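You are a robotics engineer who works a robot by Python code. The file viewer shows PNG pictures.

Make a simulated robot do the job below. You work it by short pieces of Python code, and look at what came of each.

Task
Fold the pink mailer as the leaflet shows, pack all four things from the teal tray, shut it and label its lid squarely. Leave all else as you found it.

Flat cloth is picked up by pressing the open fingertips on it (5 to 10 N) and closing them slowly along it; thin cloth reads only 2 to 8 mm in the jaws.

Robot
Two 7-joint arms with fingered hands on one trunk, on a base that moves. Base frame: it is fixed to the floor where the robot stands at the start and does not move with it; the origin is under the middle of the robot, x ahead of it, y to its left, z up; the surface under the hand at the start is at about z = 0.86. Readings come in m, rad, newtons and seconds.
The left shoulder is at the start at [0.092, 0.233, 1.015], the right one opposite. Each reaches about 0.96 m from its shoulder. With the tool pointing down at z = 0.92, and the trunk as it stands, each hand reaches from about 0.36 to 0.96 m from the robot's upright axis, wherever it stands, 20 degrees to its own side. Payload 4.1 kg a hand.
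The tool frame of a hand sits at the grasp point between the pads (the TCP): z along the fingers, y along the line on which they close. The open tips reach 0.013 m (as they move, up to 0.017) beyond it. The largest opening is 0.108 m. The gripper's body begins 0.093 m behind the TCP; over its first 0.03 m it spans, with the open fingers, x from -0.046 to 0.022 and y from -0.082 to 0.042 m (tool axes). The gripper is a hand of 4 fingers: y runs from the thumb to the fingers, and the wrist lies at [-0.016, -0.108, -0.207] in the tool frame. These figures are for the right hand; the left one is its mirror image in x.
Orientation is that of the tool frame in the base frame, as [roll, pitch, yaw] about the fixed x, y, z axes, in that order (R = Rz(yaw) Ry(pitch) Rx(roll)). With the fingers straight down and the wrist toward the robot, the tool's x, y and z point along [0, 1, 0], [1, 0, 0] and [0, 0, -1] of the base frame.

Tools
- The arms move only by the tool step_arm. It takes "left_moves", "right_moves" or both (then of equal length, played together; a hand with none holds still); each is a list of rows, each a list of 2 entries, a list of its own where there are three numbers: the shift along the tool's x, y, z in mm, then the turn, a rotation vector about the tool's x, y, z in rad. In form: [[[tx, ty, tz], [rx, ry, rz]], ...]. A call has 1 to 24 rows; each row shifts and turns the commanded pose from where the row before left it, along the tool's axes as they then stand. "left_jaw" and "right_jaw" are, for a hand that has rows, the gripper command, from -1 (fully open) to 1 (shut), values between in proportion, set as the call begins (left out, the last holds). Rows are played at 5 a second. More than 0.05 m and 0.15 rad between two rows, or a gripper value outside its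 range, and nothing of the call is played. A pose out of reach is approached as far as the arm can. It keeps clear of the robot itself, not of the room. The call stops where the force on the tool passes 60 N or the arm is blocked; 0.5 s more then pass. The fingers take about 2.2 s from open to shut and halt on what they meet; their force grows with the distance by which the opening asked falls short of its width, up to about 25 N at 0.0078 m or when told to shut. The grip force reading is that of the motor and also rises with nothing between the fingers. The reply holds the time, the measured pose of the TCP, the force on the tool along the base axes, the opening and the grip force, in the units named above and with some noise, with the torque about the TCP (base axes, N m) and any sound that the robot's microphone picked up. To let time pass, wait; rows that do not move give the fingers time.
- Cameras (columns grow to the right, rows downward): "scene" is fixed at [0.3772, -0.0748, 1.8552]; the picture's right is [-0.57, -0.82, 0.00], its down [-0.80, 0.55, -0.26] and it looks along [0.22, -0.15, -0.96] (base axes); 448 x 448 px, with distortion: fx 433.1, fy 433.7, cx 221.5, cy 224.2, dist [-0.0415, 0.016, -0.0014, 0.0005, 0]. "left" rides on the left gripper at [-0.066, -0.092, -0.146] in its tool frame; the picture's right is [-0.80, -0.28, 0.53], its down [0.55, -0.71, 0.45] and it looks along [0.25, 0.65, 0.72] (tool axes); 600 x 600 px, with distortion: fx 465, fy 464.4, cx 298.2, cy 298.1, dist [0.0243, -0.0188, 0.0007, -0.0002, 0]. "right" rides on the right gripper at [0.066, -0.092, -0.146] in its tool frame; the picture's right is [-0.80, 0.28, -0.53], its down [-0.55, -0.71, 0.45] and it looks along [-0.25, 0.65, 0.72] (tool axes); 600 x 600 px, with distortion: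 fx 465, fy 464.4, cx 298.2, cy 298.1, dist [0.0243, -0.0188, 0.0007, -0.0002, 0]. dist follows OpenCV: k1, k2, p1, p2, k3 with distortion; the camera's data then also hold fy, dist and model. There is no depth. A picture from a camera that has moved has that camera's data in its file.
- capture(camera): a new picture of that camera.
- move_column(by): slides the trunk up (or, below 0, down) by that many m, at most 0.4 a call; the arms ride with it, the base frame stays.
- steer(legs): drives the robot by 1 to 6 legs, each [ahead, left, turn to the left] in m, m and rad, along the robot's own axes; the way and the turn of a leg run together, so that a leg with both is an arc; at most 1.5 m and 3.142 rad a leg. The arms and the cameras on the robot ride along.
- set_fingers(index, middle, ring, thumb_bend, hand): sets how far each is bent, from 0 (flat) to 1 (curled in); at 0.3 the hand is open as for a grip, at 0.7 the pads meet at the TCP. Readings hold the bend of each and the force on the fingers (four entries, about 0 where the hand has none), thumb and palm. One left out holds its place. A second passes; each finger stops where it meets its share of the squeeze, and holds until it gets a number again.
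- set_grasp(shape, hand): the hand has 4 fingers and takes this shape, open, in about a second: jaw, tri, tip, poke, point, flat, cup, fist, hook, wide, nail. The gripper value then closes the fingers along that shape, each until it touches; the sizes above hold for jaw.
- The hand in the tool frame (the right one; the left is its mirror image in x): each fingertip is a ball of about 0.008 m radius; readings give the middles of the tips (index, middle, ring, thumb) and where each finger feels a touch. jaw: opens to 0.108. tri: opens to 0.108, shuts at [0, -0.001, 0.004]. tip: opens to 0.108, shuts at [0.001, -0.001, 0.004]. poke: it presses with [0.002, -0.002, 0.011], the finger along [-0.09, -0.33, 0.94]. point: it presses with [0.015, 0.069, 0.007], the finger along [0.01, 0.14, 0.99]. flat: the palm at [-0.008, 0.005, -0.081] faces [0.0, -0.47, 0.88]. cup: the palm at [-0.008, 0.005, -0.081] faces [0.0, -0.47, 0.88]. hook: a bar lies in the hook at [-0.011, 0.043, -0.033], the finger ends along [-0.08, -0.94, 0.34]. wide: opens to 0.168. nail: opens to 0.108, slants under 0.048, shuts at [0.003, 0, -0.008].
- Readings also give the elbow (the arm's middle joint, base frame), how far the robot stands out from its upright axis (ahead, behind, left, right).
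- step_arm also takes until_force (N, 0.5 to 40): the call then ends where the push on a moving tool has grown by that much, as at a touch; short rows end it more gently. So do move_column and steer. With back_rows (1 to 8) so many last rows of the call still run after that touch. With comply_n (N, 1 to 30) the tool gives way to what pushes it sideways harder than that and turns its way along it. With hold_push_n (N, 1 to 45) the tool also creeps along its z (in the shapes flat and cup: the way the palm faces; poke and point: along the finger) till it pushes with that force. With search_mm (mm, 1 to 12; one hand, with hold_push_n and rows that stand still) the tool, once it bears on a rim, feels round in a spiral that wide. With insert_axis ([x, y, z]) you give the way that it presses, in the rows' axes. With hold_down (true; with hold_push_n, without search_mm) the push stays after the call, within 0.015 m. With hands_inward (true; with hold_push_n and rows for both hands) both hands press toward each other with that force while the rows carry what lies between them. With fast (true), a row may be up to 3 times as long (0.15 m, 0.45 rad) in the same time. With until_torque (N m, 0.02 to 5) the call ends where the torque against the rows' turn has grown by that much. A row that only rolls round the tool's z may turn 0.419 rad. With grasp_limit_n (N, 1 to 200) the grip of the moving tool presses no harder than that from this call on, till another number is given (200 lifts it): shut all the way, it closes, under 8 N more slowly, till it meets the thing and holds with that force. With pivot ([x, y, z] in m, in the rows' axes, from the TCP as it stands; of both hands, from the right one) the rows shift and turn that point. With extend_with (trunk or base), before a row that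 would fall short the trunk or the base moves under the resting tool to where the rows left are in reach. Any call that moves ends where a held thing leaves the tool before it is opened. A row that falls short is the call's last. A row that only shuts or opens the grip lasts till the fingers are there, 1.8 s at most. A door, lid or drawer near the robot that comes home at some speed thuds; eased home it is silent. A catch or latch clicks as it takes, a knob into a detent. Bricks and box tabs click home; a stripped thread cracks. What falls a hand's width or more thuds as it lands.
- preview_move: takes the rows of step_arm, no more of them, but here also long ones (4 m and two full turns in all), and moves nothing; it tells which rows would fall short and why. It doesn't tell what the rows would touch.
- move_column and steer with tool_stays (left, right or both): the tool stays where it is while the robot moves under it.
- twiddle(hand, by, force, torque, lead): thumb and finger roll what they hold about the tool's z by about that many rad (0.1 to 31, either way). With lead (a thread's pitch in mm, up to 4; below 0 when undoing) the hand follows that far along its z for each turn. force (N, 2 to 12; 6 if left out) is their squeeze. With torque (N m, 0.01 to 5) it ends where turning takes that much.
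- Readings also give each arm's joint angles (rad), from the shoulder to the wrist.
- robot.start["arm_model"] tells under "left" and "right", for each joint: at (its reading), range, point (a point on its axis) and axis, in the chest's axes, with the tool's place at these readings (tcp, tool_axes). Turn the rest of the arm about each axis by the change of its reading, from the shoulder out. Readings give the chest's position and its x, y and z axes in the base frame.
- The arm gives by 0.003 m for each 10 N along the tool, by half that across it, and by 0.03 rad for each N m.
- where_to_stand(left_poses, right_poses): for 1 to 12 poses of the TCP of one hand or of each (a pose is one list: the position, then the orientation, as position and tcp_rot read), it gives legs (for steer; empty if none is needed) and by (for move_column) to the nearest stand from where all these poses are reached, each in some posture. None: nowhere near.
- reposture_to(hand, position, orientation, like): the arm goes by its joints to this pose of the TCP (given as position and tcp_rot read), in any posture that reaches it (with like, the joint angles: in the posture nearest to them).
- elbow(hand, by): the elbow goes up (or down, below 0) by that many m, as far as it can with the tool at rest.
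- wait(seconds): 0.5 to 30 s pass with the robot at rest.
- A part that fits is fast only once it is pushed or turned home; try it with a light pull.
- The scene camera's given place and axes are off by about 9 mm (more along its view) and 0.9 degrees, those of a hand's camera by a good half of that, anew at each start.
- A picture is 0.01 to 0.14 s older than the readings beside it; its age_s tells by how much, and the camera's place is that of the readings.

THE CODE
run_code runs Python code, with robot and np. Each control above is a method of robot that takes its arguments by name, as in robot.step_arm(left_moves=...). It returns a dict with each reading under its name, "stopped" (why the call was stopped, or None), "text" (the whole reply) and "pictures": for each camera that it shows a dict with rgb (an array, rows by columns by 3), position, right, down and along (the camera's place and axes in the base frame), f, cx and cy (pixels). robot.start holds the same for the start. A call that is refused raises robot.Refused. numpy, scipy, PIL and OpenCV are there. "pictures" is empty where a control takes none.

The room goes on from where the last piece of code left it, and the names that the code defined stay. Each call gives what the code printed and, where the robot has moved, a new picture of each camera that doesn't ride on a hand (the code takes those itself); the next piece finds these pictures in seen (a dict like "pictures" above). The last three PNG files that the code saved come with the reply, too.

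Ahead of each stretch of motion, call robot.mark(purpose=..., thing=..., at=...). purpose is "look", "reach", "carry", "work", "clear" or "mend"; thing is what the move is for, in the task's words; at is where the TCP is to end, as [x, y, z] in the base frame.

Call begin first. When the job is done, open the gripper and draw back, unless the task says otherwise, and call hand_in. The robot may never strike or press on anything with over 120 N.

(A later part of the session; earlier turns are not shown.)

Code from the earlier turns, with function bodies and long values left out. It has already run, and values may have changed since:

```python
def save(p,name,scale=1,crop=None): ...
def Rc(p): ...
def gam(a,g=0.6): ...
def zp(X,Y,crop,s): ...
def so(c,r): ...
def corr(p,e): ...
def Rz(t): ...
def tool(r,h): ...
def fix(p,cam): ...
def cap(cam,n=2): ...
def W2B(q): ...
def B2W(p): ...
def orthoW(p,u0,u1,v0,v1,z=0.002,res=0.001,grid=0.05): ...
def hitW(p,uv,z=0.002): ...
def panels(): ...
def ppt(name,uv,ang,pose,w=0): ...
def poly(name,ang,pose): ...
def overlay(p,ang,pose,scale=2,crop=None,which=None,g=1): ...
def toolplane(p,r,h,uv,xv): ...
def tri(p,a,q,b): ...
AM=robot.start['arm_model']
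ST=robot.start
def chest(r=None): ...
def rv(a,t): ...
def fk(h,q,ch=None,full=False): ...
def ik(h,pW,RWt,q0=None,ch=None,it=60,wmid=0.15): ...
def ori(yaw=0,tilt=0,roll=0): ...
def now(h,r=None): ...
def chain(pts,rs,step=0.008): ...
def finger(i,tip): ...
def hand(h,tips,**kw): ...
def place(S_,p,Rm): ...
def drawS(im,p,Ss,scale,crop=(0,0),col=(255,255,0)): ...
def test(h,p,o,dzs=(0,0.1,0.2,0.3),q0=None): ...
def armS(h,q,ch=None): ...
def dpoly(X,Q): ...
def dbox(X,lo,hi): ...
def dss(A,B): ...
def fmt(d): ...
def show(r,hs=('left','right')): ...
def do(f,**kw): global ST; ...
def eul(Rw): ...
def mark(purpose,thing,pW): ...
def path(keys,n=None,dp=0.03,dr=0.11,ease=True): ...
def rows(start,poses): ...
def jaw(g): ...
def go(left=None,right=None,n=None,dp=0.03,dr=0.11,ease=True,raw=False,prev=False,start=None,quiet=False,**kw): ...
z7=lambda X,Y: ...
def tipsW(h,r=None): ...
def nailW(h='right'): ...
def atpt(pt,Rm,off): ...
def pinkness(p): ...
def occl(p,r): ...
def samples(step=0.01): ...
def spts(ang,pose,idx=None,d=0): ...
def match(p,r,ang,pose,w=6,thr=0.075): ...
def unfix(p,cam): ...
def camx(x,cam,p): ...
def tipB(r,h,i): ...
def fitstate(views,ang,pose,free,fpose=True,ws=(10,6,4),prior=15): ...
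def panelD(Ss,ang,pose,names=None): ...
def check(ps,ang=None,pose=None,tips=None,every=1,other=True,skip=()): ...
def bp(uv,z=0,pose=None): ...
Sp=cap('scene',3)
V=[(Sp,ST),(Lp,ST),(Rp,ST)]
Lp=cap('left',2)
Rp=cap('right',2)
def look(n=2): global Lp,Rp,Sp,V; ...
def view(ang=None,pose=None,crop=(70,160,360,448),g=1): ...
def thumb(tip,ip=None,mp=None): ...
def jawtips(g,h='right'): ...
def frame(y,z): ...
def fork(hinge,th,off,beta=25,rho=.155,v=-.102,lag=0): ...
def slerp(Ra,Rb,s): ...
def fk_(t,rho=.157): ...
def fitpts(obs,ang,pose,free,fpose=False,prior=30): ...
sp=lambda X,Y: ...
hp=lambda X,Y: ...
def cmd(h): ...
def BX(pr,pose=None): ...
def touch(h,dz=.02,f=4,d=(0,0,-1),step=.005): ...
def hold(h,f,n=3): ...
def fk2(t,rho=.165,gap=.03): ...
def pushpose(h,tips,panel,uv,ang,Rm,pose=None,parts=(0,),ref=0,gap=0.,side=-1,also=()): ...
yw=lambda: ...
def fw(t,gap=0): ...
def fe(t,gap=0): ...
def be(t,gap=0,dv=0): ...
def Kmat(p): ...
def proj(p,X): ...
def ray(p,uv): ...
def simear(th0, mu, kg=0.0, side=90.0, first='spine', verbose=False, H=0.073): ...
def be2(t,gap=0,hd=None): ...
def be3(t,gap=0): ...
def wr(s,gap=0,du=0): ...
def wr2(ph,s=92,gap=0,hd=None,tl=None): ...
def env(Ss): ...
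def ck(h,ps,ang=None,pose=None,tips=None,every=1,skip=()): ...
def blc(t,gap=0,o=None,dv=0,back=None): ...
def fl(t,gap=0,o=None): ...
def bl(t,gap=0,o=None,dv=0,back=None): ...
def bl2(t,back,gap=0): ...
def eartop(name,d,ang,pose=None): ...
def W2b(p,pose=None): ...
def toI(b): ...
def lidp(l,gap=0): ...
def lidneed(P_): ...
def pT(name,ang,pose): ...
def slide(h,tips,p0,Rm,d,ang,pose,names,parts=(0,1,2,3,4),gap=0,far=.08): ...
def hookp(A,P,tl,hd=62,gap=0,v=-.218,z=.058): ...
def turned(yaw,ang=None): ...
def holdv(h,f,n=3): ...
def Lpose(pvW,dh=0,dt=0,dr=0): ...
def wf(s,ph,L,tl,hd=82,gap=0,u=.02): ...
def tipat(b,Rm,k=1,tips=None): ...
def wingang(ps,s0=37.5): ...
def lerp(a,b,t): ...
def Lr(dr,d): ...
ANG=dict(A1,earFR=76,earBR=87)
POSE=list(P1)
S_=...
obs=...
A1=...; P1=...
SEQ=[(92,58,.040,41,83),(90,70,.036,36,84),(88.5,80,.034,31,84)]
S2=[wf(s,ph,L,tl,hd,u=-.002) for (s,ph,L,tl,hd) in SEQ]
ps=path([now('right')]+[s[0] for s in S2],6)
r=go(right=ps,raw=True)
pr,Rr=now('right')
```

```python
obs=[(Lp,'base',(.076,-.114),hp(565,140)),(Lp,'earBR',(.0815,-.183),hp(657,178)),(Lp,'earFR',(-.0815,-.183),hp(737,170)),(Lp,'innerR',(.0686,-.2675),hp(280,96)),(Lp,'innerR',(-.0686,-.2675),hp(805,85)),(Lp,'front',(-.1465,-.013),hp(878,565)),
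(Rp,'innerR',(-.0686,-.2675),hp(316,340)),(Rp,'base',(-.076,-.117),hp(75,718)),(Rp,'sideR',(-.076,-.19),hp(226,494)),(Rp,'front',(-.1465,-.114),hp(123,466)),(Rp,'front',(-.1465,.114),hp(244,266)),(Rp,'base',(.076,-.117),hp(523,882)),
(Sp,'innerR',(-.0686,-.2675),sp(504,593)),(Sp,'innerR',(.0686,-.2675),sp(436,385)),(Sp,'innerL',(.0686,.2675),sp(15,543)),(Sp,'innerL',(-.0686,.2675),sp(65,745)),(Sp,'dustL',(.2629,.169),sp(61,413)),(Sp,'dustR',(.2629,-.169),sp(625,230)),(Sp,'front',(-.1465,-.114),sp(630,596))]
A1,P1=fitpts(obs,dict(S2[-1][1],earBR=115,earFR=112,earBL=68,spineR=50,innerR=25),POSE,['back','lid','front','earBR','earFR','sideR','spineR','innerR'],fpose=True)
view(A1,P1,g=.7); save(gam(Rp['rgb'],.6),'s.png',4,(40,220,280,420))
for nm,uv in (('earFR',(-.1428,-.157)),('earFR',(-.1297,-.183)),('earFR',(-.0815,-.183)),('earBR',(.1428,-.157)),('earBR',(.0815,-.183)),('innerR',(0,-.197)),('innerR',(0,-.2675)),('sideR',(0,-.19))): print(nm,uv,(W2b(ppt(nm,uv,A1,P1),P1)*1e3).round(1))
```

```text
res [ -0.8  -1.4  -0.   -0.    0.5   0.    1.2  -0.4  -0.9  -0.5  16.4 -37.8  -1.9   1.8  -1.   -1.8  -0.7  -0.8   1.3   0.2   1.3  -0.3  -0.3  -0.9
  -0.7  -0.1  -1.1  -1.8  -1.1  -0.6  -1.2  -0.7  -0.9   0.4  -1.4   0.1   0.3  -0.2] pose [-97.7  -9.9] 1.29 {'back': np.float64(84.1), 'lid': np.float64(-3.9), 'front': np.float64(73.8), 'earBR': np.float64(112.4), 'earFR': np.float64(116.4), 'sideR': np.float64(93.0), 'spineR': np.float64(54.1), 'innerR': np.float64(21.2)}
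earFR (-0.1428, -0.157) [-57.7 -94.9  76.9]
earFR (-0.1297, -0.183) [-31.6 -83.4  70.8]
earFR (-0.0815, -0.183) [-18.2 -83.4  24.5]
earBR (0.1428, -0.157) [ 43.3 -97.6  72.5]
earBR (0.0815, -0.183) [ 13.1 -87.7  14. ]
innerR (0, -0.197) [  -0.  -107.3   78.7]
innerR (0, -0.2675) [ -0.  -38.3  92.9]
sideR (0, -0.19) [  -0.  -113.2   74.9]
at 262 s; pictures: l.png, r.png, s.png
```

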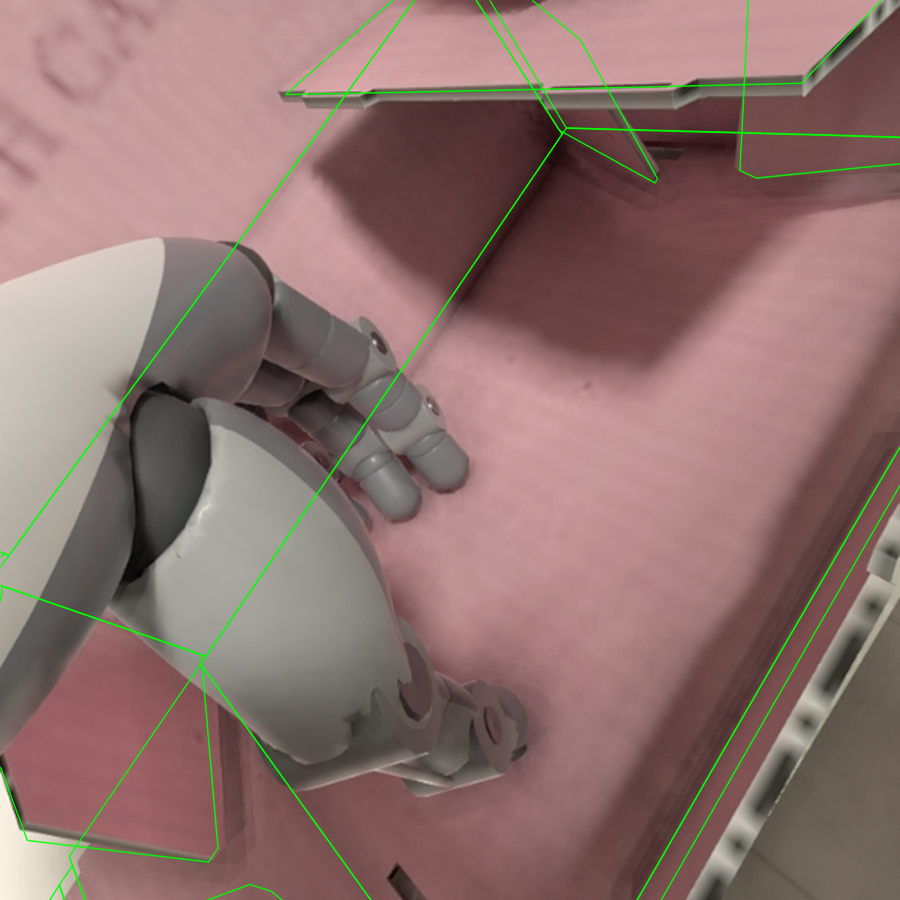

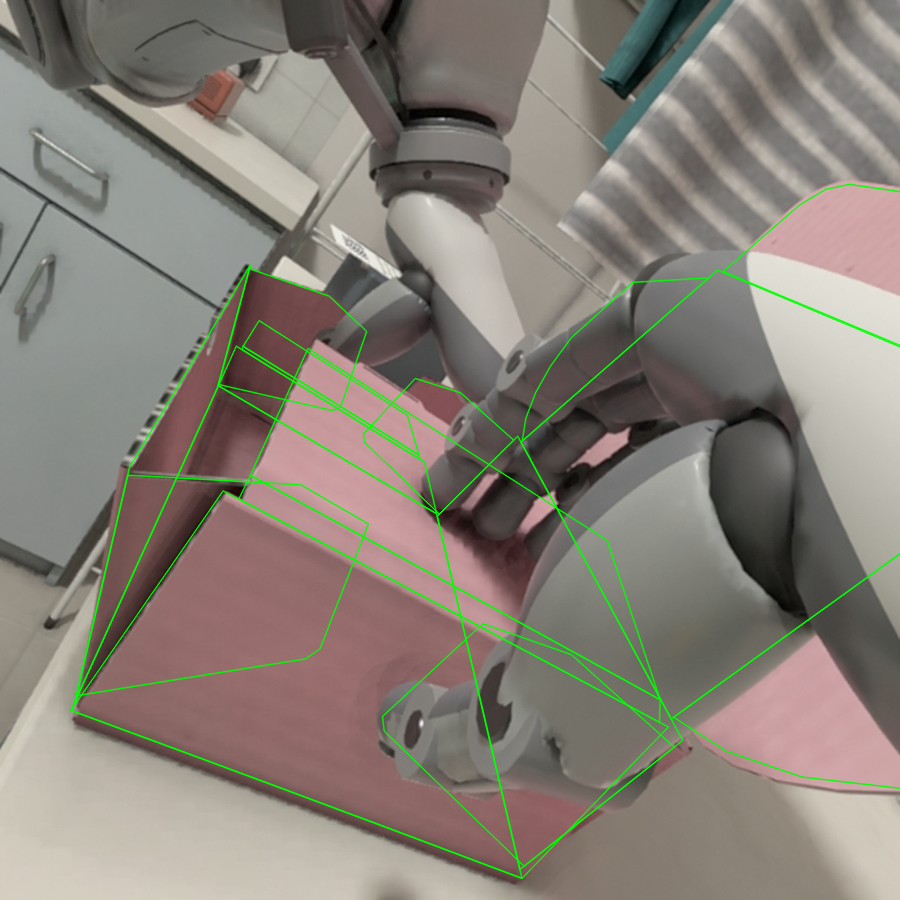

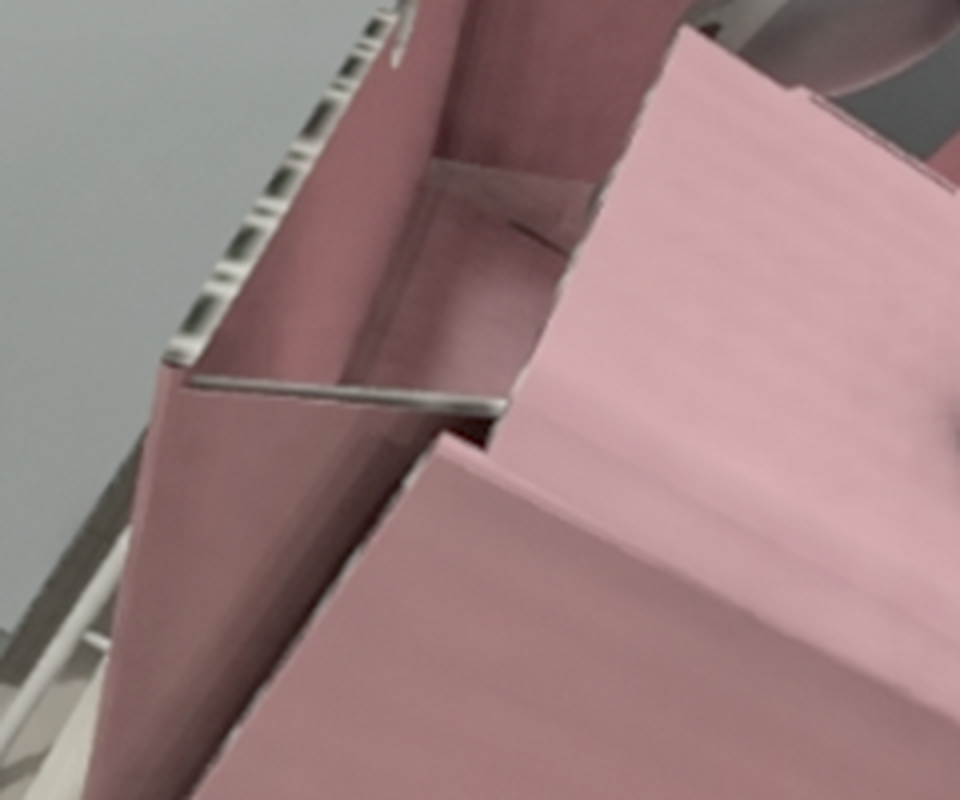

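```python
def wf2(s,sp_,inn,tl,g,h='right',hd=85,u=-.002,clr=0.,L=None,pose=None):
    "fingers on the inner wall, thumb on the side wall; returns pose, angles, L"
    S='R' if h=='right' else 'L'; sg=-1 if h=='right' else 1; pose=POSE if pose is None else pose
    A=dict(ANG); A.update({'side'+S:s,'spine'+S:sp_,'inner'+S:inn,'earF'+S:90,'earB'+S:90}); T=jawtips(g,h); Rm=ori(np.degrees(pose[2])-sg*hd,tl,0); Hs,tg=hand(h,T)
    def f(L):
        k=pushpose(h,T,'inner'+S,(u,sg*(.197+L)),A,Rm,pose=pose,parts=(0,1,2),ref=1,also=('spine'+S,)); tip=k[0]+Rm@T[3]
        Tn=np.linalg.inv(pT('side'+S,A,pose)); return k,-(Tn@np.r_[tip,1])[2]-.001-.0095
    if L is None:
        lo,hi=.005,.068
        for _ in range(9):
            m=(lo+hi)/2
            if f(m)[1]>clr: lo=m
            else: hi=m
        L=lo
    k,c=f(L); return k,A,L,c
print(W2b(tipsW('right')[1])*1e3,W2b(tipsW('right')[3])*1e3)
for g in (.05,.042,.036):
    print('gap',g)
    for a in ((89,78,10,27),(87.5,85,17,22),(87,88,30,14),(87,90,45,7),(87,90,60,2)):
        k,A,L,c=wf2(*a,g); print(a,(W2b(k[0])*1e3).round(1),'L %.1f'%(L*1e3),'c %.1f'%(c*1e3),'tip',(W2b(k[0]+k[1]@jawtips(g)[1])*1e3).round(),'thumb',(W2b(k[0]+k[1]@jawtips(g)[3])*1e3).round())
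```

```text
[ -0.545  -79.889   94.5067] [ -13.8984 -137.0594   61.7489]
gap 0.05
(89, 78, 10, 27) [ -14.7 -100.3   77.3] L 41.9 c 0.0 tip [ -2. -70.  89.] thumb [ -14. -129.   60.]
(87.5, 85, 17, 22) [ -14.8 -100.3   70. ] L 43.0 c 0.0 tip [ -2. -69.  79.] thumb [ -15. -130.   55.]
(87, 88, 30, 14) [-14.8 -98.6  60.4] L 47.5 c 0.0 tip [ -2. -67.  65.] thumb [ -15. -130.   50.]
(87, 90, 45, 7) [-14.9 -96.9  44.4] L 57.2 c 0.0 tip [ -2. -65.  44.] thumb [ -15. -129.   37.]
(87, 90, 60, 2) [ -14.8 -100.6   26.6] L 67.9 c 5.0 tip [ -2. -68.  24.] thumb [ -15. -134.   22.]
gap 0.042
(89, 78, 10, 27) [ -14.4 -104.    78.8] L 34.7 c 0.1 tip [ -2. -77.  88.] thumb [ -14. -129.   63.]
(87.5, 85, 17, 22) [ -14.4 -104.2   72.7] L 35.3 c 0.1 tip [ -2. -77.  80.] thumb [ -15. -130.   59.]
(87, 88, 30, 14) [ -14.5 -102.9   65.2] L 38.5 c 0.1 tip [ -2. -75.  68.] thumb [ -15. -130.   55.]
(87, 90, 45, 7) [ -14.5 -101.4   52.5] L 45.9 c 0.0 tip [ -2. -73.  52.] thumb [ -15. -130.   46.]
(87, 90, 60, 2) [ -14.5 -100.    31.9] L 61.7 c 0.0 tip [ -2. -72.  29.] thumb [ -15. -129.   28.]
gap 0.036
(89, 78, 10, 27) [ -14.1 -106.8   79.8] L 29.2 c 0.1 tip [ -2. -83.  88.] thumb [ -14. -129.   65.]
(87.5, 85, 17, 22) [ -14.2 -107.1   74.8] L 29.5 c 0.0 tip [ -2. -83.  81.] thumb [ -15. -130.   62.]
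(87, 88, 30, 14) [ -14.2 -106.    68.7] L 31.8 c 0.0 tip [ -2. -81.  71.] thumb [ -15. -131.   60.]
(87, 90, 45, 7) [ -14.3 -104.7   58.5] L 37.4 c 0.0 tip [ -2. -79.  58.] thumb [ -15. -130.   52.]
(87, 90, 60, 2) [ -14.2 -103.5   42.1] L 49.7 c 0.1 tip [ -2. -78.  39.] thumb [ -15. -129.   38.]
at 262 s; pictures: none, as the robot has not moved
```

```python
K_=[wf2(*a,.036) for a in ((89,78,10,27),(87.5,85,17,22),(87,88,28,15))]
ps=path([now('right')]+[k[0] for k in K_],7)
r=go(right=ps,raw=True,right_jaw=jaw(.036),grasp_limit_n=200,until_force=16); show(r,('left',)); pr,Rr=now('right'); print([None if t is None else (W2b(pr+Rr@t)*1e3).round() for t in ST['right_touch']], (np.array([W2b(t) for t in tipsW('right')])*1e3).round())
look(2); view(K_[-1][1],g=.7)
```

```text
t 263.5 stopped: stopped in row 6 (right hand): the force on the tool changed by as much as was asked; the commanded pose now lies on the row's line, as far along as the tool got
right W [-108.7 -115.7   81. ] y [0.05  0.927 0.371] z [ 0.023  0.37  -0.929] F [-1.6  0.   6.7] gap 0.0407 ff [5.6, 0.3, 0.0, 0.1, 0.1, 0.1] q [ 1.46  1.03 -2.06  1.95  0.57  0.3   0.63]
  > right joints allow a turn about the tool's z of: [2.793, -4.712]
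  > stopped in row 6 (right hand): the force on the tool changed by as much as was asked; the commanded pose now lies on the row's line, as far along as the tool got
t 263.5 stopped: stopped in row 6 (right hand): the force on the tool changed by as much as was asked; the commanded pose now lies on the row's line, as far along as the tool got
left W [-97.8  33.8  16.3] y [ 0.877 -0.481  0.002] z [ 0.003  0.002 -1.   ] F [ 0.2 -1.1 16.5] gap 0.06 ff [0.0, 7.0, 0.1, 0.0, 9.0, 0.1] q [ 0.46  0.55 -0.81  2.12  0.37 -1.4   0.63]
  > right joints allow a turn about the tool's z of: [2.793, -4.712]
  > stopped in row 6 (right hand): the force on the tool changed by as much as was asked; the commanded pose now lies on the row's line, as far along as the tool got
[array([-25., -72.,  79.]), None, None, None] [[ -20.  -76.   88.]
 [  -0.  -77.   88.]
 [  16.  -83.   91.]
 [ -13. -127.   70.]]
at 264 s; pictures: scene, l.png, r.png, s.png
```

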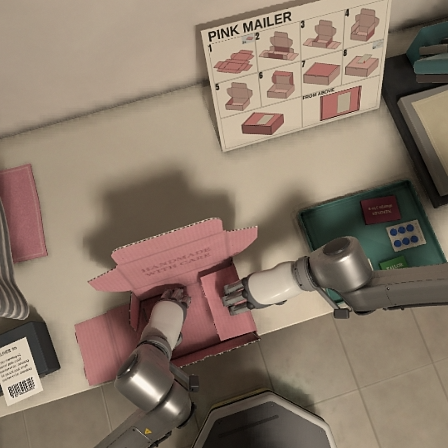

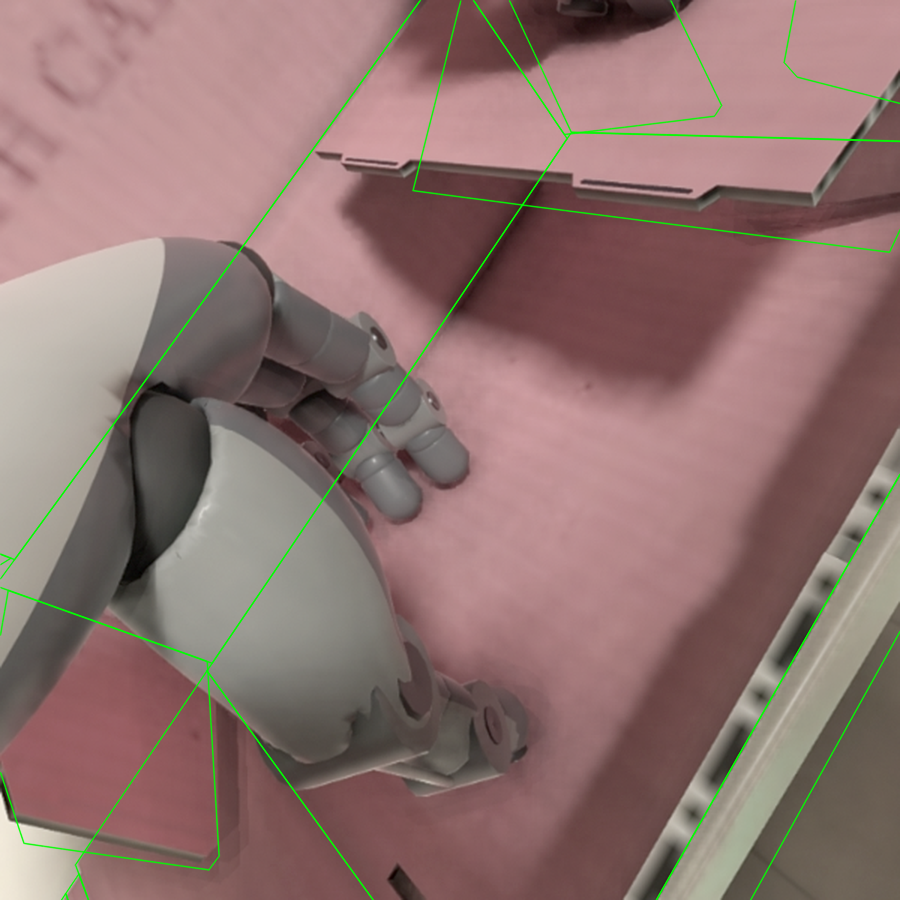

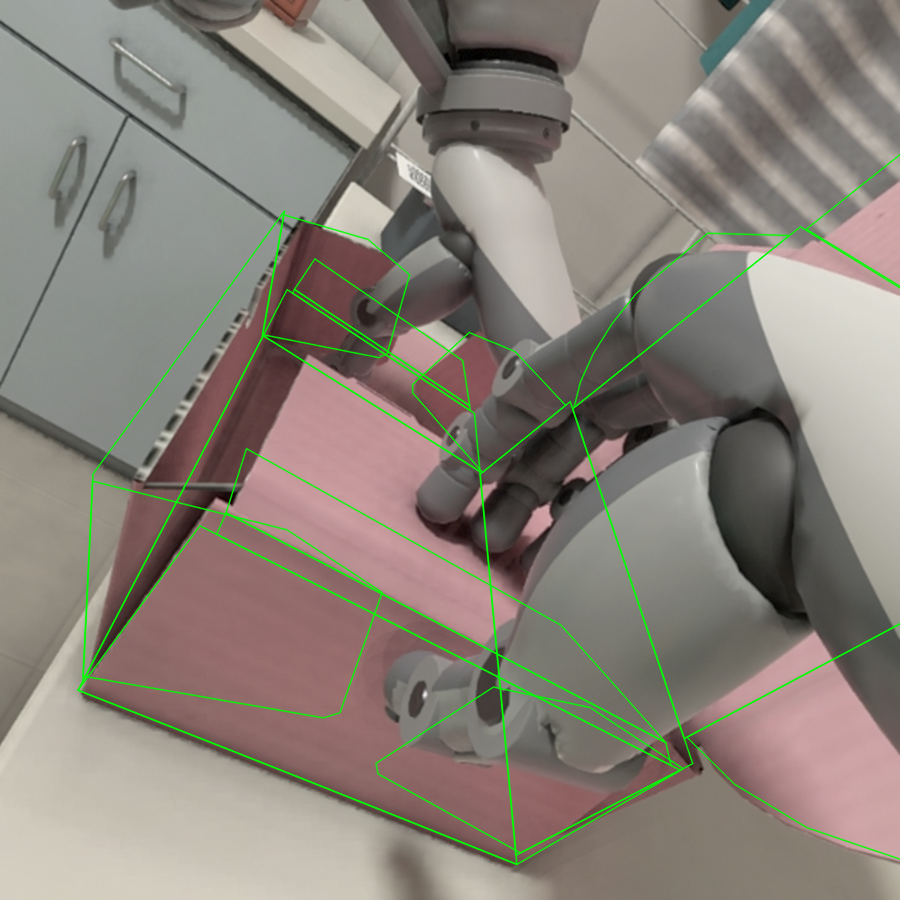

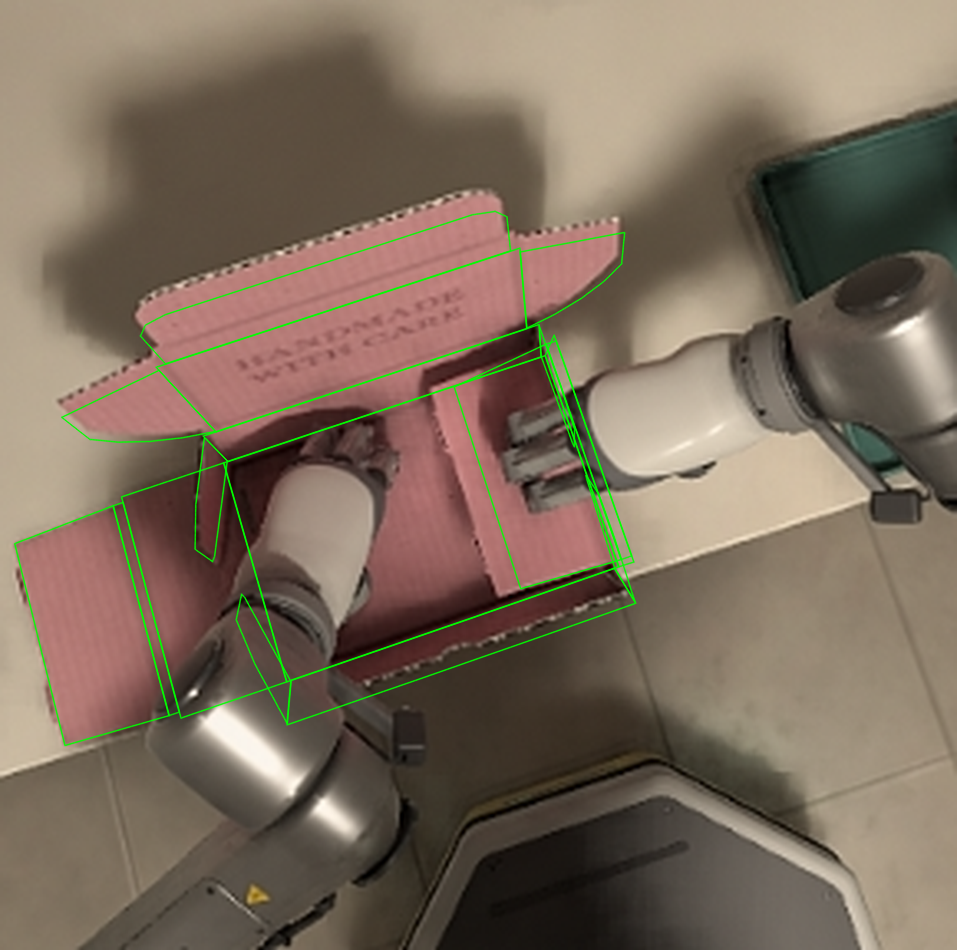

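```python
k,A,L,c=wf2(83,68,10,24,.036,L=.030); print(W2b(k[0])*1e3,L,c,W2b(k[0]+k[1]@jawtips(.036)[1])*1e3)
p0,R0=now('right'); ps=path([(p0,R0),(p0+[0,-.005,.005],R0),(k[0]+[0,0,.002],k[1])],5)
mark('mend','pink mailer (let the right ears spring back)',ps[-1][0])
r=go(right=ps,raw=True); show(r,('left',)); pr,Rr=now('right'); print([None if t is None else (W2b(pr+Rr@t)*1e3).round() for t in ST['right_touch']], (np.array([W2b(t) for t in tipsW('right')])*1e3).round())
look(2); view(dict(A,front=75,back=80),g=.7)
```

```text
[ -14.1739 -119.238    90.6236] 0.03 0.004966735377648237 [ -2.     -94.827   97.5445]
t 265.0 stopped: None
right W [-109.7 -130.7   91.9] y [0.061 0.914 0.4  ] z [ 0.026  0.399 -0.916] F [ 0.3 -0.9  2.5] gap 0.0343 ff [2.1, 0.0, 0.0, 0.1, 0.0, 0.0] q [ 1.45  1.08 -2.06  1.97  0.56  0.34  0.62]
  > right joints allow a turn about the tool's z of: [2.967, -4.712]
t 265.0 stopped: None
left W [-97.8  33.9  16.2] y [ 0.877 -0.48   0.005] z [ 0.005 -0.001 -1.   ] F [-1.2 -0.2 14.1] gap 0.0601 ff [0.0, 7.5, 0.0, 0.1, 6.6, 0.0] q [ 0.46  0.55 -0.81  2.13  0.37 -1.4   0.63]
  > right joints allow a turn about the tool's z of: [2.967, -4.712]
[array([-25., -88.,  91.]), None, None, None] [[ -21.  -93.   98.]
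 [  -2.  -95.   98.]
 [  15.  -98.  103.]
 [ -14. -142.   79.]]
at 265 s; pictures: scene, l.png, r.png, s.png
```

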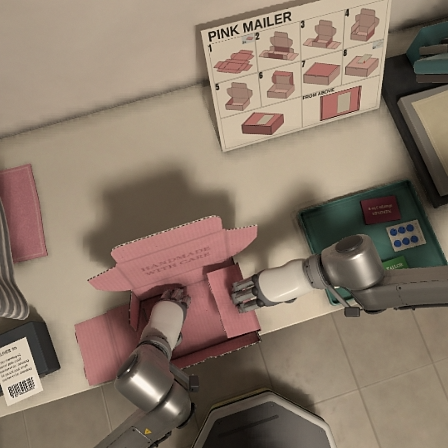

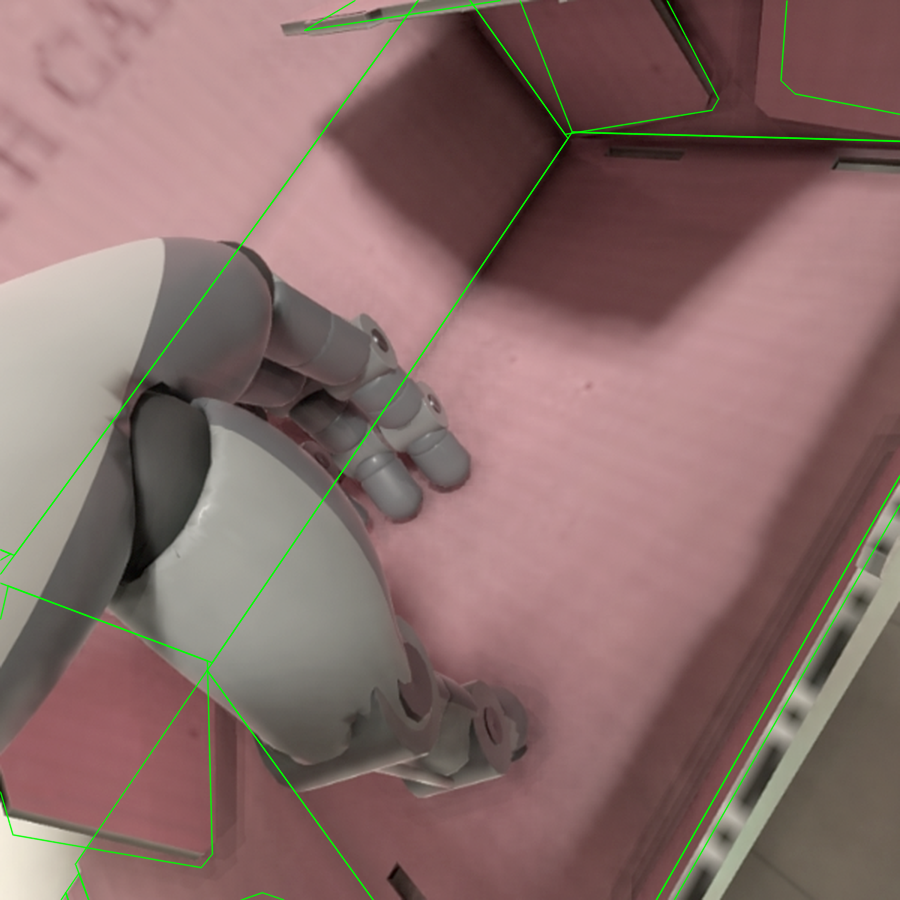

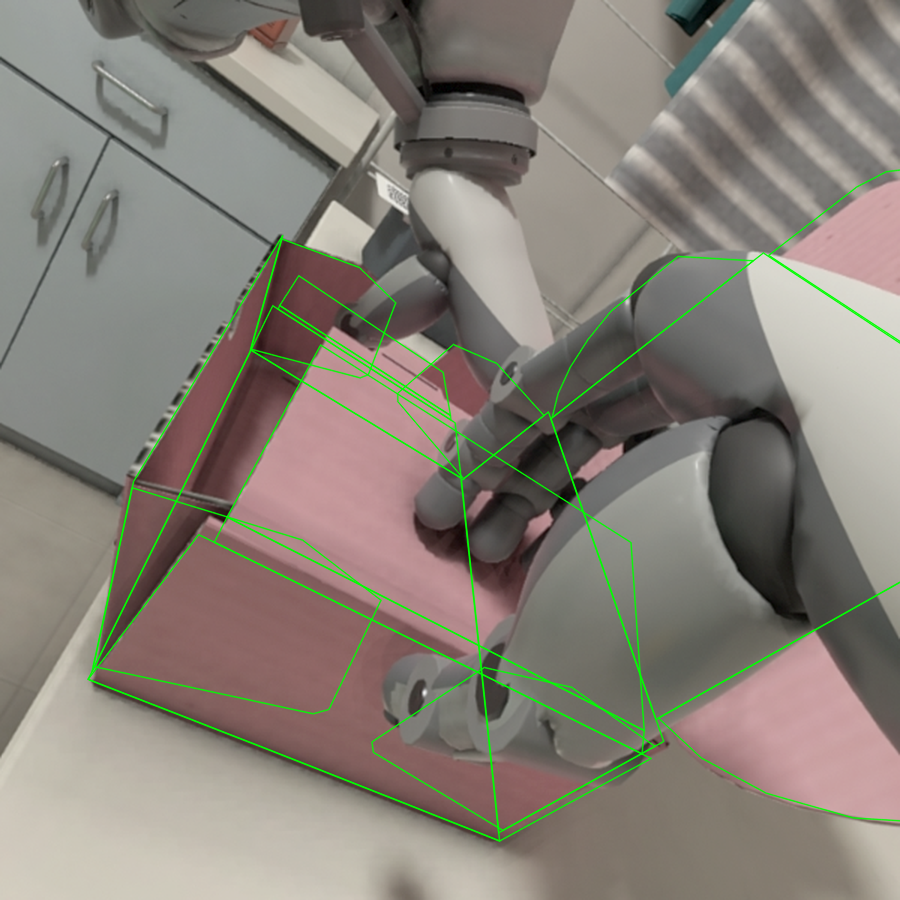

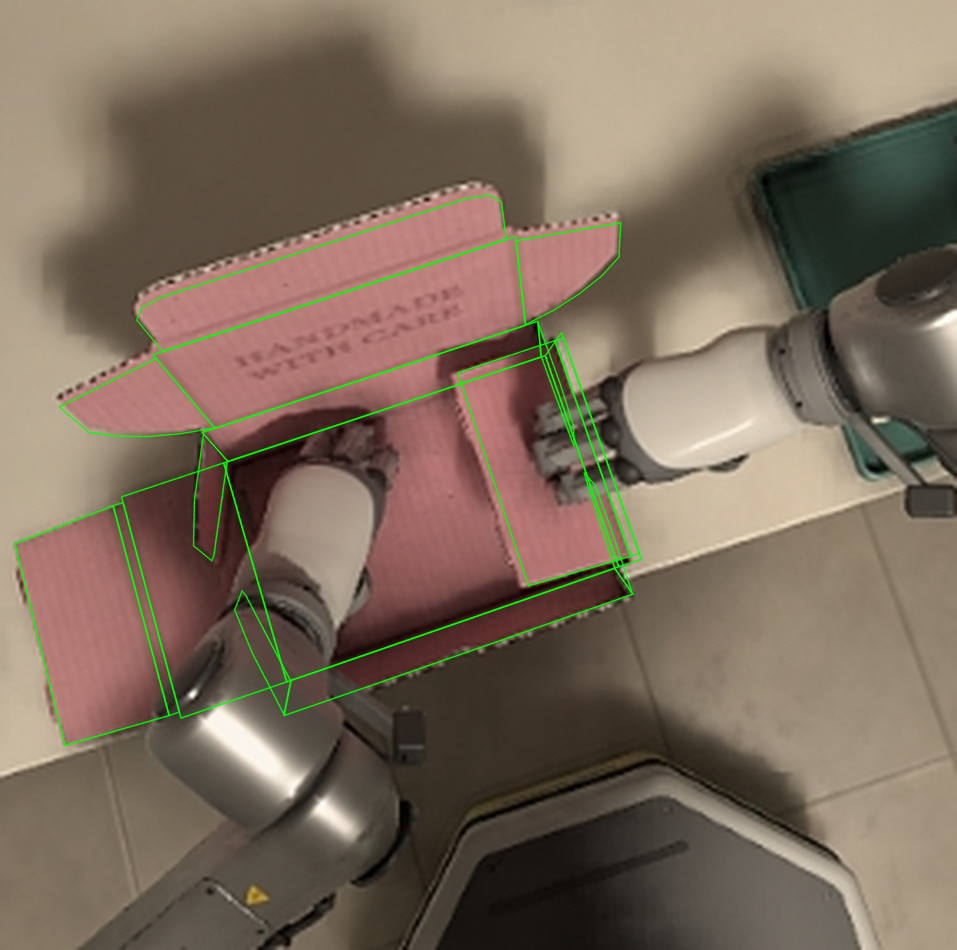

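```python
ANG=dict(A,front=74,back=78.5,lid=0,sideR=87,spineR=60,innerR=10,earFR=99,earBR=91,earFL=80,earBL=68)
ANG,_=fitstate(V,ANG,POSE,['front','earFL','earBL','earFR','earBR','sideR','spineR'],fpose=False,ws=(5,3),prior=4)
TL6=np.array(ST['left_fingertips']); val=(TL6[0]+TL6[1])/2
def earpress(name,d,ang,rel,lean=0,hgt=.007,tips=None,pose=None):
    "valley between index and middle on the ear's top edge; hand rides with the wall; rel = heading against the ear's line"
    pose=POSE if pose is None else pose; tips=TL6 if tips is None else tips; val=(tips[0]+tips[1])/2
    fr=name[3]=='F'; w=ang['front' if fr else 'back']; Rb=Rz(pose[2]); sg=1 if name[4]=='L' else -1
    Rw=rv((0,1,0),np.radians((w-90) if fr else (90-w))); ed=(90-ang[name])*(1 if fr else -1)*sg
    Rm=Rb@Rw@rv((0,1,0),-np.radians(lean))@ori(ed+rel,0,0)
    return atpt(eartop(name,d,ang,pose)+Rb@Rw@[0,0,hgt],Rm,val)
fs=[ANG['front'],78,82,86,90,93]
for rel,lean in ((-50,0),(-50,8)):
    ps=[earpress('earFL',.035,dict(ANG,front=f),rel,lean) for f in fs]; print('FL',rel,lean); ck('left',ps,[dict(ANG,front=f) for f in fs],POSE,every=5)
bs=[78.5,82,86,90,92]
for rel,lean in ((45,25),(45,32),(-45,30),(-45,40)):
    ps=[earpress('earBL',.035,dict(ANG,back=b),rel,lean) for b in bs]; print('BL',rel,lean); ck('left',ps,[dict(ANG,back=b,front=83) for b in bs],POSE,every=4)
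```

```text
n [146, 20, 90] pose [-98.5 -11. ] 1.4 {'front': '75.4±0.1', 'earFL': '78.8±4.0', 'earBL': '70.2±1.0', 'earFR': '104.5±6.2', 'earBR': '91.3±4.0', 'sideR': '87.9±0.3', 'spineR': '59.6±0.6'}
FL -50 0
0 [-193  131   79] e28 m0.02  [idx:earFL 1] [mid:earFL 1] LR 181
5 [-169  132   80] e0 m0.08  [idx:earFL 1] [mid:earFL 1] LR 174
FL -50 8
0 [-192  131   75] e18 m0.02  [idx:earFL 0] [mid:earFL 2] LR 183
5 [-169  132   76] e0 m0.04  [idx:earFL 0] [mid:earFL 2] LR 176
BL 45 25
0 [-77 100  77] e0 m0.19  [idx:earBL 3] [mid:earBL 1] LR 98
4 [-93  99  63] e0 m0.41 table 37 [idx:earBL 3] [mid:earBL 1] LR 108
BL 45 32
0 [-76 100  73] e0 m0.33  [idx:earBL 3] [mid:earBL 1] LR 97
4 [-91  99  59] e0 m0.45 table 29 [idx:earBL 3] [mid:earBL 1] LR 113
BL -45 30
0 [-60 150  80] e0 m0.34  [idx:earBL -1] [mid:earBL 4] [rng:dustL 6] LR 181
4 [-77 150  70] e0 m0.27  [idx:earBL -1] [mid:earBL 4] [rng:dustL 6] LR 178
BL -45 40
0 [-60 150  77] e0 m0.31  [idx:earBL -2] [mid:earBL 5] [rng:dustL 9] LR 180
4 [-76 150  67] e0 m0.29  [idx:earBL -2] [mid:earBL 5] [rng:dustL 9] LR 178
at 265 s; pictures: none, as the robot has not moved
```

```python
def earpress(name,d,ang,rel,tl=0,lean=0,hgt=.007,tips=None,pose=None):
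    pose=POSE if pose is None else pose; tips=TL6 if tips is None else tips; val=(tips[0]+tips[1])/2
    fr=name[3]=='F'; w=ang['front' if fr else 'back']; Rb=Rz(pose[2]); sg=1 if name[4]=='L' else -1
    Rw=rv((0,1,0),np.radians((w-90) if fr else (90-w))); ed=(90-ang[name])*(1 if fr else -1)*sg
    Rm=Rb@Rw@rv((0,1,0),-np.radians(lean))@ori(ed+rel,tl,0)
    return atpt(eartop(name,d,ang,pose)+Rb@Rw@[0,0,hgt],Rm,val)
rg=np.array(AM['left']['range']); print(rg.round(2).tolist())
HsL,tgL=hand('left',TL6)
for rel in (-130,-60,-48,45,55):
  for tl in (-15,0,15,30,45):
    o=[]
    for f in (75,93):
        A_=dict(ANG,front=f); p,Rm=earpress('earFL',.035,A_,rel,tl,-5); q,e,er,mg,_=ik('left',p,Rm,it=60); Hh=place(HsL,p,Rm)
        j=np.argmin(np.minimum(q-rg[:,0],rg[:,1]-q)); d=panelD(Hh[tgL>=2],A_,POSE); k=min(d,key=d.get); ev=env(np.r_[Hh,armS('left',q)]); k2=min(ev,key=ev.get)
        o.append('e%.0f m%.2f j%d %s %.0f %s %.0f'%(e*1e3,mg,j,k,d[k]*1e3,k2,ev[k2]*1e3))
    print(rel,tl,o)
```

```text
[[-1.15, 2.97], [-0.4, 2.57], [-2.57, 2.57], [0.03, 2.51], [-2.86, 2.86], [-2.01, 2.01], [-3.0, 3.0]]
-130 -15 ['e0 m0.23 j3 earFL 15 table 73', 'e0 m0.61 j3 earFL 15 cloth 29']
-130 0 ['e0 m0.37 j3 earFL 15 cloth 31', 'e0 m0.58 j5 earFL 15 cloth -24']
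-130 15 ['e0 m0.56 j3 earFL 14 cloth -4', 'e0 m0.47 j5 earFL 14 cloth -68']
-130 30 ['e0 m0.55 j5 earFL 13 cloth -30', 'e0 m0.34 j5 earFL 13 cloth -76']
-130 45 ['e0 m0.36 j5 earFL 13 cloth -41', 'e0 m0.20 j5 sideL 9 cloth -39']
-60 -15 ['e10 m0.02 j3 earFL 12 table 74', 'e0 m0.25 j3 earFL 12 table 65']
-60 0 ['e16 m0.02 j3 earFL 12 table 74', 'e0 m0.16 j3 earFL 12 table 65']
-60 15 ['e0 m0.07 j3 earFL 13 table 55', 'e0 m0.13 j3 earFL 13 table 55']
-60 30 ['e0 m0.22 j3 earFL 13 table 36', 'e0 m0.17 j3 earFL 13 table 37']
-60 45 ['e0 m0.38 j3 earFL 13 table 19', 'e0 m0.29 j3 earFL 13 table 19']
-48 -15 ['e20 m0.02 j3 earFL 14 table 74', 'e0 m0.21 j3 earFL 14 table 65']
-48 0 ['e30 m0.02 j3 earFL 15 table 74', 'e0 m0.10 j3 earFL 15 table 65']
-48 15 ['e0 m0.04 j3 earFL 15 table 58', 'e0 m0.07 j3 earFL 15 table 59']
-48 30 ['e0 m0.20 j3 earFL 16 table 39', 'e0 m0.12 j3 earFL 16 table 40']
-48 45 ['e0 m0.37 j3 earFL 16 table 21', 'e0 m0.25 j3 earFL 16 table 22']
45 -15 ['e18 m0.02 j1 earFL 15 table 73', 'e0 m0.27 j3 earFL 15 table 66']
45 0 ['e0 m0.06 j1 front 6 table 73', 'e32 m0.02 j1 front 6 table 65']
45 15 ['e0 m0.13 j1 front 3 table 53', 'e0 m0.03 j1 front 3 table 55']
45 30 ['e0 m0.18 j1 front 1 table 35', 'e0 m0.10 j1 front 1 table 36']
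45 45 ['e0 m0.23 j1 front -4 table 18', 'e0 m0.17 j1 front -4 table 19']
55 -15 ['e32 m0.02 j1 earFL 13 table 73', 'e0 m0.21 j6 earFL 13 table 65']
55 0 ['e0 m0.02 j1 front 0 table 72', 'e52 m0.02 j1 front 0 table 65']
55 15 ['e0 m0.06 j1 front -8 table 52', 'e8 m0.02 j1 front -8 table 53']
55 30 ['e0 m0.10 j1 front -9 table 34', 'e0 m0.04 j1 front -9 table 35']
55 45 ['e0 m0.13 j1 front -9 table 19', 'e0 m0.09 j1 innerR -14 table 18']
at 265 s; pictures: none, as the robot has not moved
```

```python
for rel in (-40,-30,35,45):
  for tl in (20,35,45):
    o=[]
    for b in (78.5,91):
        A_=dict(ANG,back=b,front=83); p,Rm=earpress('earBL',.036,A_,rel,tl,5); q,e,er,mg,_=ik('left',p,Rm,it=60); Hh=place(HsL,p,Rm)
        j=np.argmin(np.minimum(q-rg[:,0],rg[:,1]-q)); d=panelD(Hh[tgL>=2],A_,POSE); k=min(d,key=d.get); ev=env(np.r_[Hh,armS('left',q)]); k2=min(ev,key=ev.get)
        d2=panelD(Hh[tgL<2],A_,POSE); d2.pop('earBL'); k3=min(d2,key=d2.get)
        o.append('e%.0f m%.2f j%d %s %.0f %s %.0f %s %.0f'%(e*1e3,mg,j,k,d[k]*1e3,k3,d2[k3]*1e3,k2,ev[k2]*1e3))
    print(rel,tl,o)
view(ANG,POSE,g=.7)
```

```text
-40 20 ['e0 m0.49 j3 dustL 1 dustL 14 cloth 8', 'e0 m0.38 j3 dustL 1 dustL 14 table 40']
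-40 35 ['e0 m0.52 j3 dustL 4 dustL 17 cloth 19', 'e0 m0.48 j3 dustL 4 dustL 17 disp 9']
-40 45 ['e0 m0.61 j3 dustL 6 dustL 19 disp -3', 'e0 m0.61 j3 dustL 6 dustL 19 disp -30']
-30 20 ['e0 m0.39 j3 dustL 3 dustL 14 cloth 31', 'e0 m0.33 j3 dustL 3 dustL 14 table 39']
-30 35 ['e0 m0.42 j3 dustL 8 dustL 18 table 36', 'e0 m0.44 j3 dustL 8 dustL 18 table 22']
-30 45 ['e0 m0.48 j3 dustL 11 dustL 20 disp 7', 'e0 m0.54 j3 sideL 10 dustL 20 disp -2']
35 20 ['e0 m0.31 j5 earFL 8 dustL 21 table 57', 'e0 m0.40 j3 earFL 3 dustL 21 table 36']
35 35 ['e0 m0.46 j3 earFL 6 dustL 24 table 39', 'e0 m0.53 j3 earFL 3 dustL 24 table 20']
35 45 ['e0 m0.54 j3 earFL 5 dustL 24 table 28', 'e0 m0.65 j3 front -0 dustL 24 table 10']
45 20 ['e0 m0.31 j5 earBL 15 dustL 20 table 57', 'e0 m0.45 j1 earBL 15 dustL 20 table 37']
45 35 ['e0 m0.45 j1 earBL 15 dustL 23 table 38', 'e0 m0.53 j1 earBL 15 dustL 23 table 20']
45 45 ['e0 m0.52 j1 earBL 14 dustL 23 table 27', 'e0 m0.57 j1 front 5 dustL 23 table 10']
at 265 s; pictures: l.png, r.png, s.png
```

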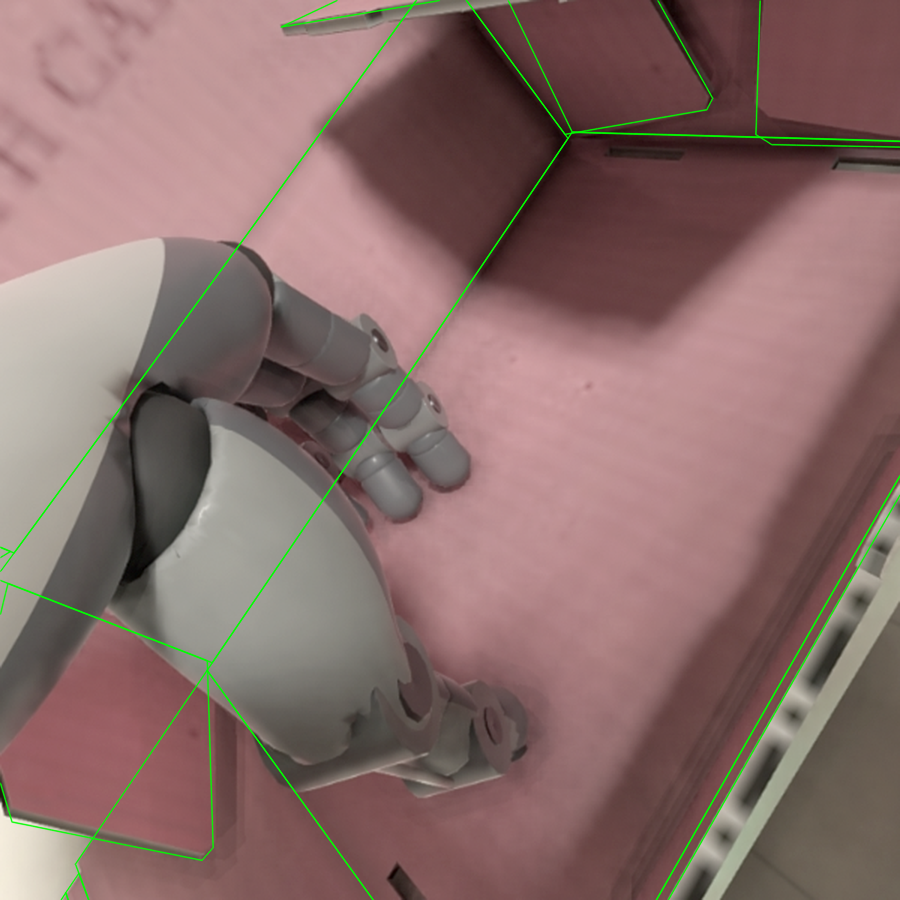

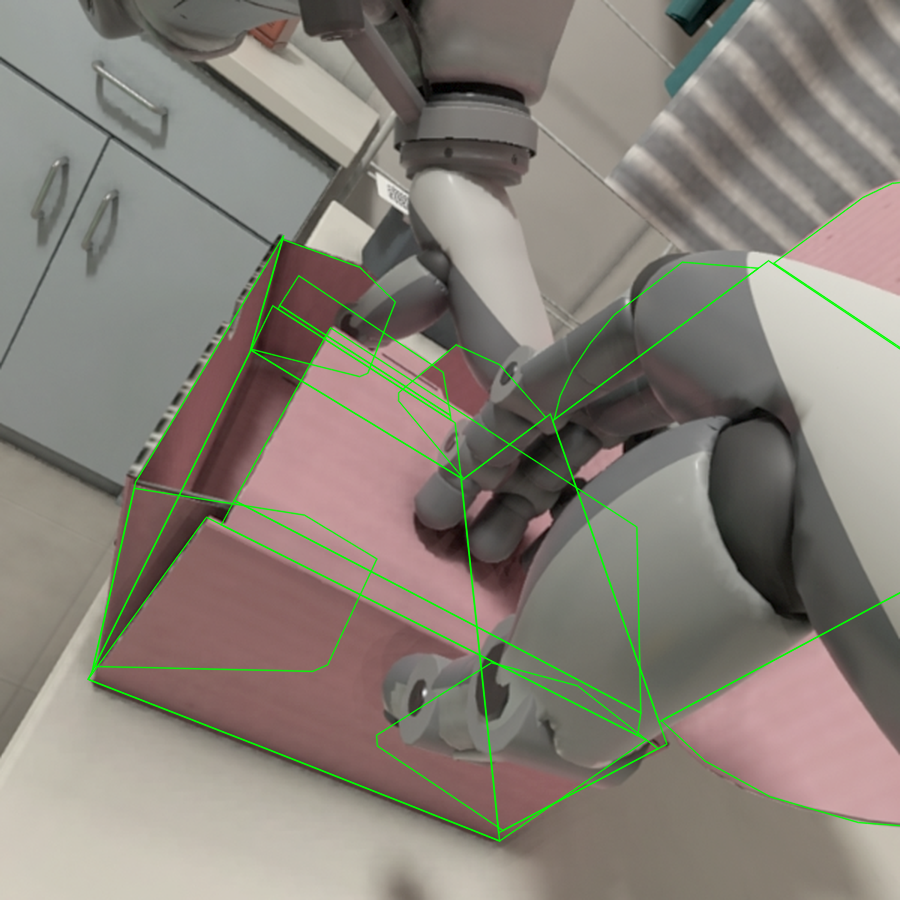

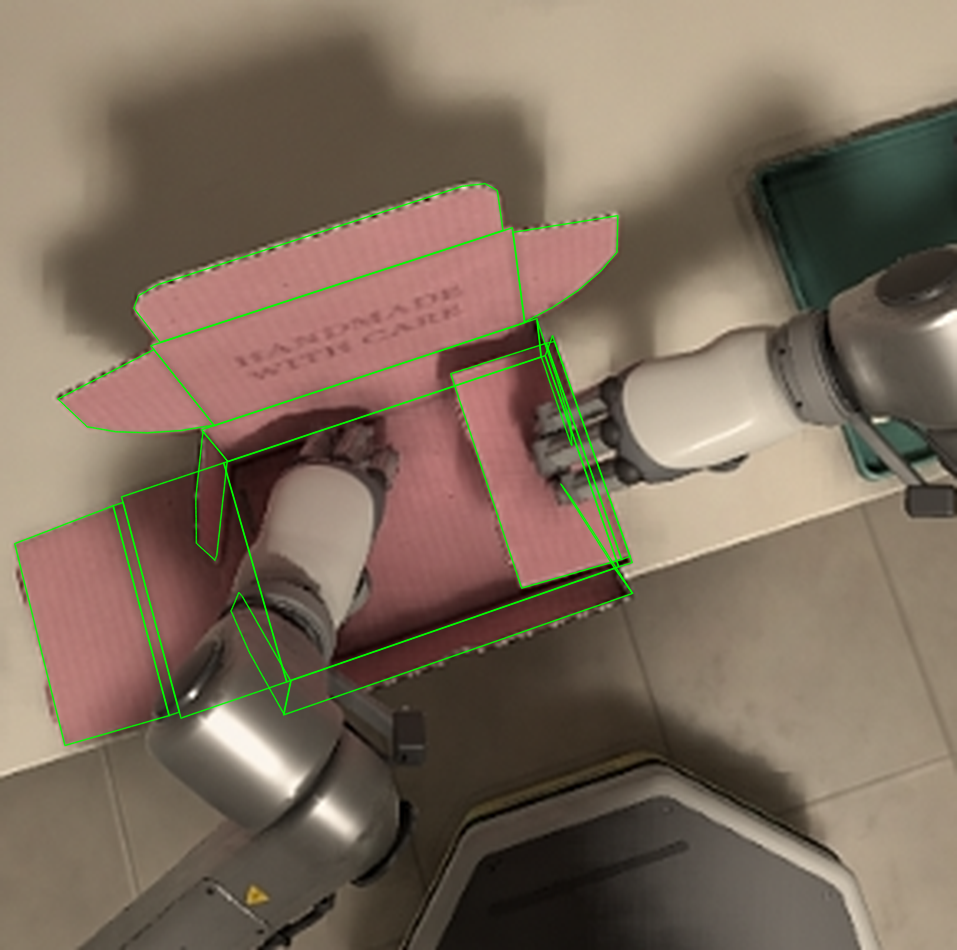

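```python
ANG.update(earFR=100)
kB=earpress('earBL',.035,ANG,45,22,0); p0,R0=now('left')
hov=(kB[0]+[0,0,.008],kB[1])
ps=path([(p0,R0),(p0+[0,0,.035],lerp((p0,R0),hov,.15)[1]),((p0+hov[0])/2*[1,1,0]+[0,0,.088],lerp((p0,R0),hov,.65)[1]),(hov[0]+[0,-.008,.008],hov[1]),hov],13)
ck('left',ps,ANG,POSE)
```

```text
0 [-98  34  30] e0 m0.37 table 18 LR 89
1 [-98  34  46] e0 m0.35 table 34 LR 89
2 [-98  34  56] e0 m0.33  LR 91
3 [-97  38  65] e0 m0.32  LR 97
4 [-95  44  74] e0 m0.30  LR 106
5 [-92  52  80] e0 m0.24  LR 114
6 [-90  61  85] e0 m0.18  LR 108
7 [-87  68  89] e0 m0.13  LR 101
8 [-84  74  91] e0 m0.06  LR 90
9 [-80  79  92] e2 m0.02  LR 79
10 [-78  85  93] e7 m0.02  LR 74
11 [-77  91  94] e5 m0.02  LR 75
12 [-77 100  86] e0 m0.03  [idx:earBL 9] [mid:earBL 8] LR 77
at 265 s; pictures: none, as the robot has not moved
```

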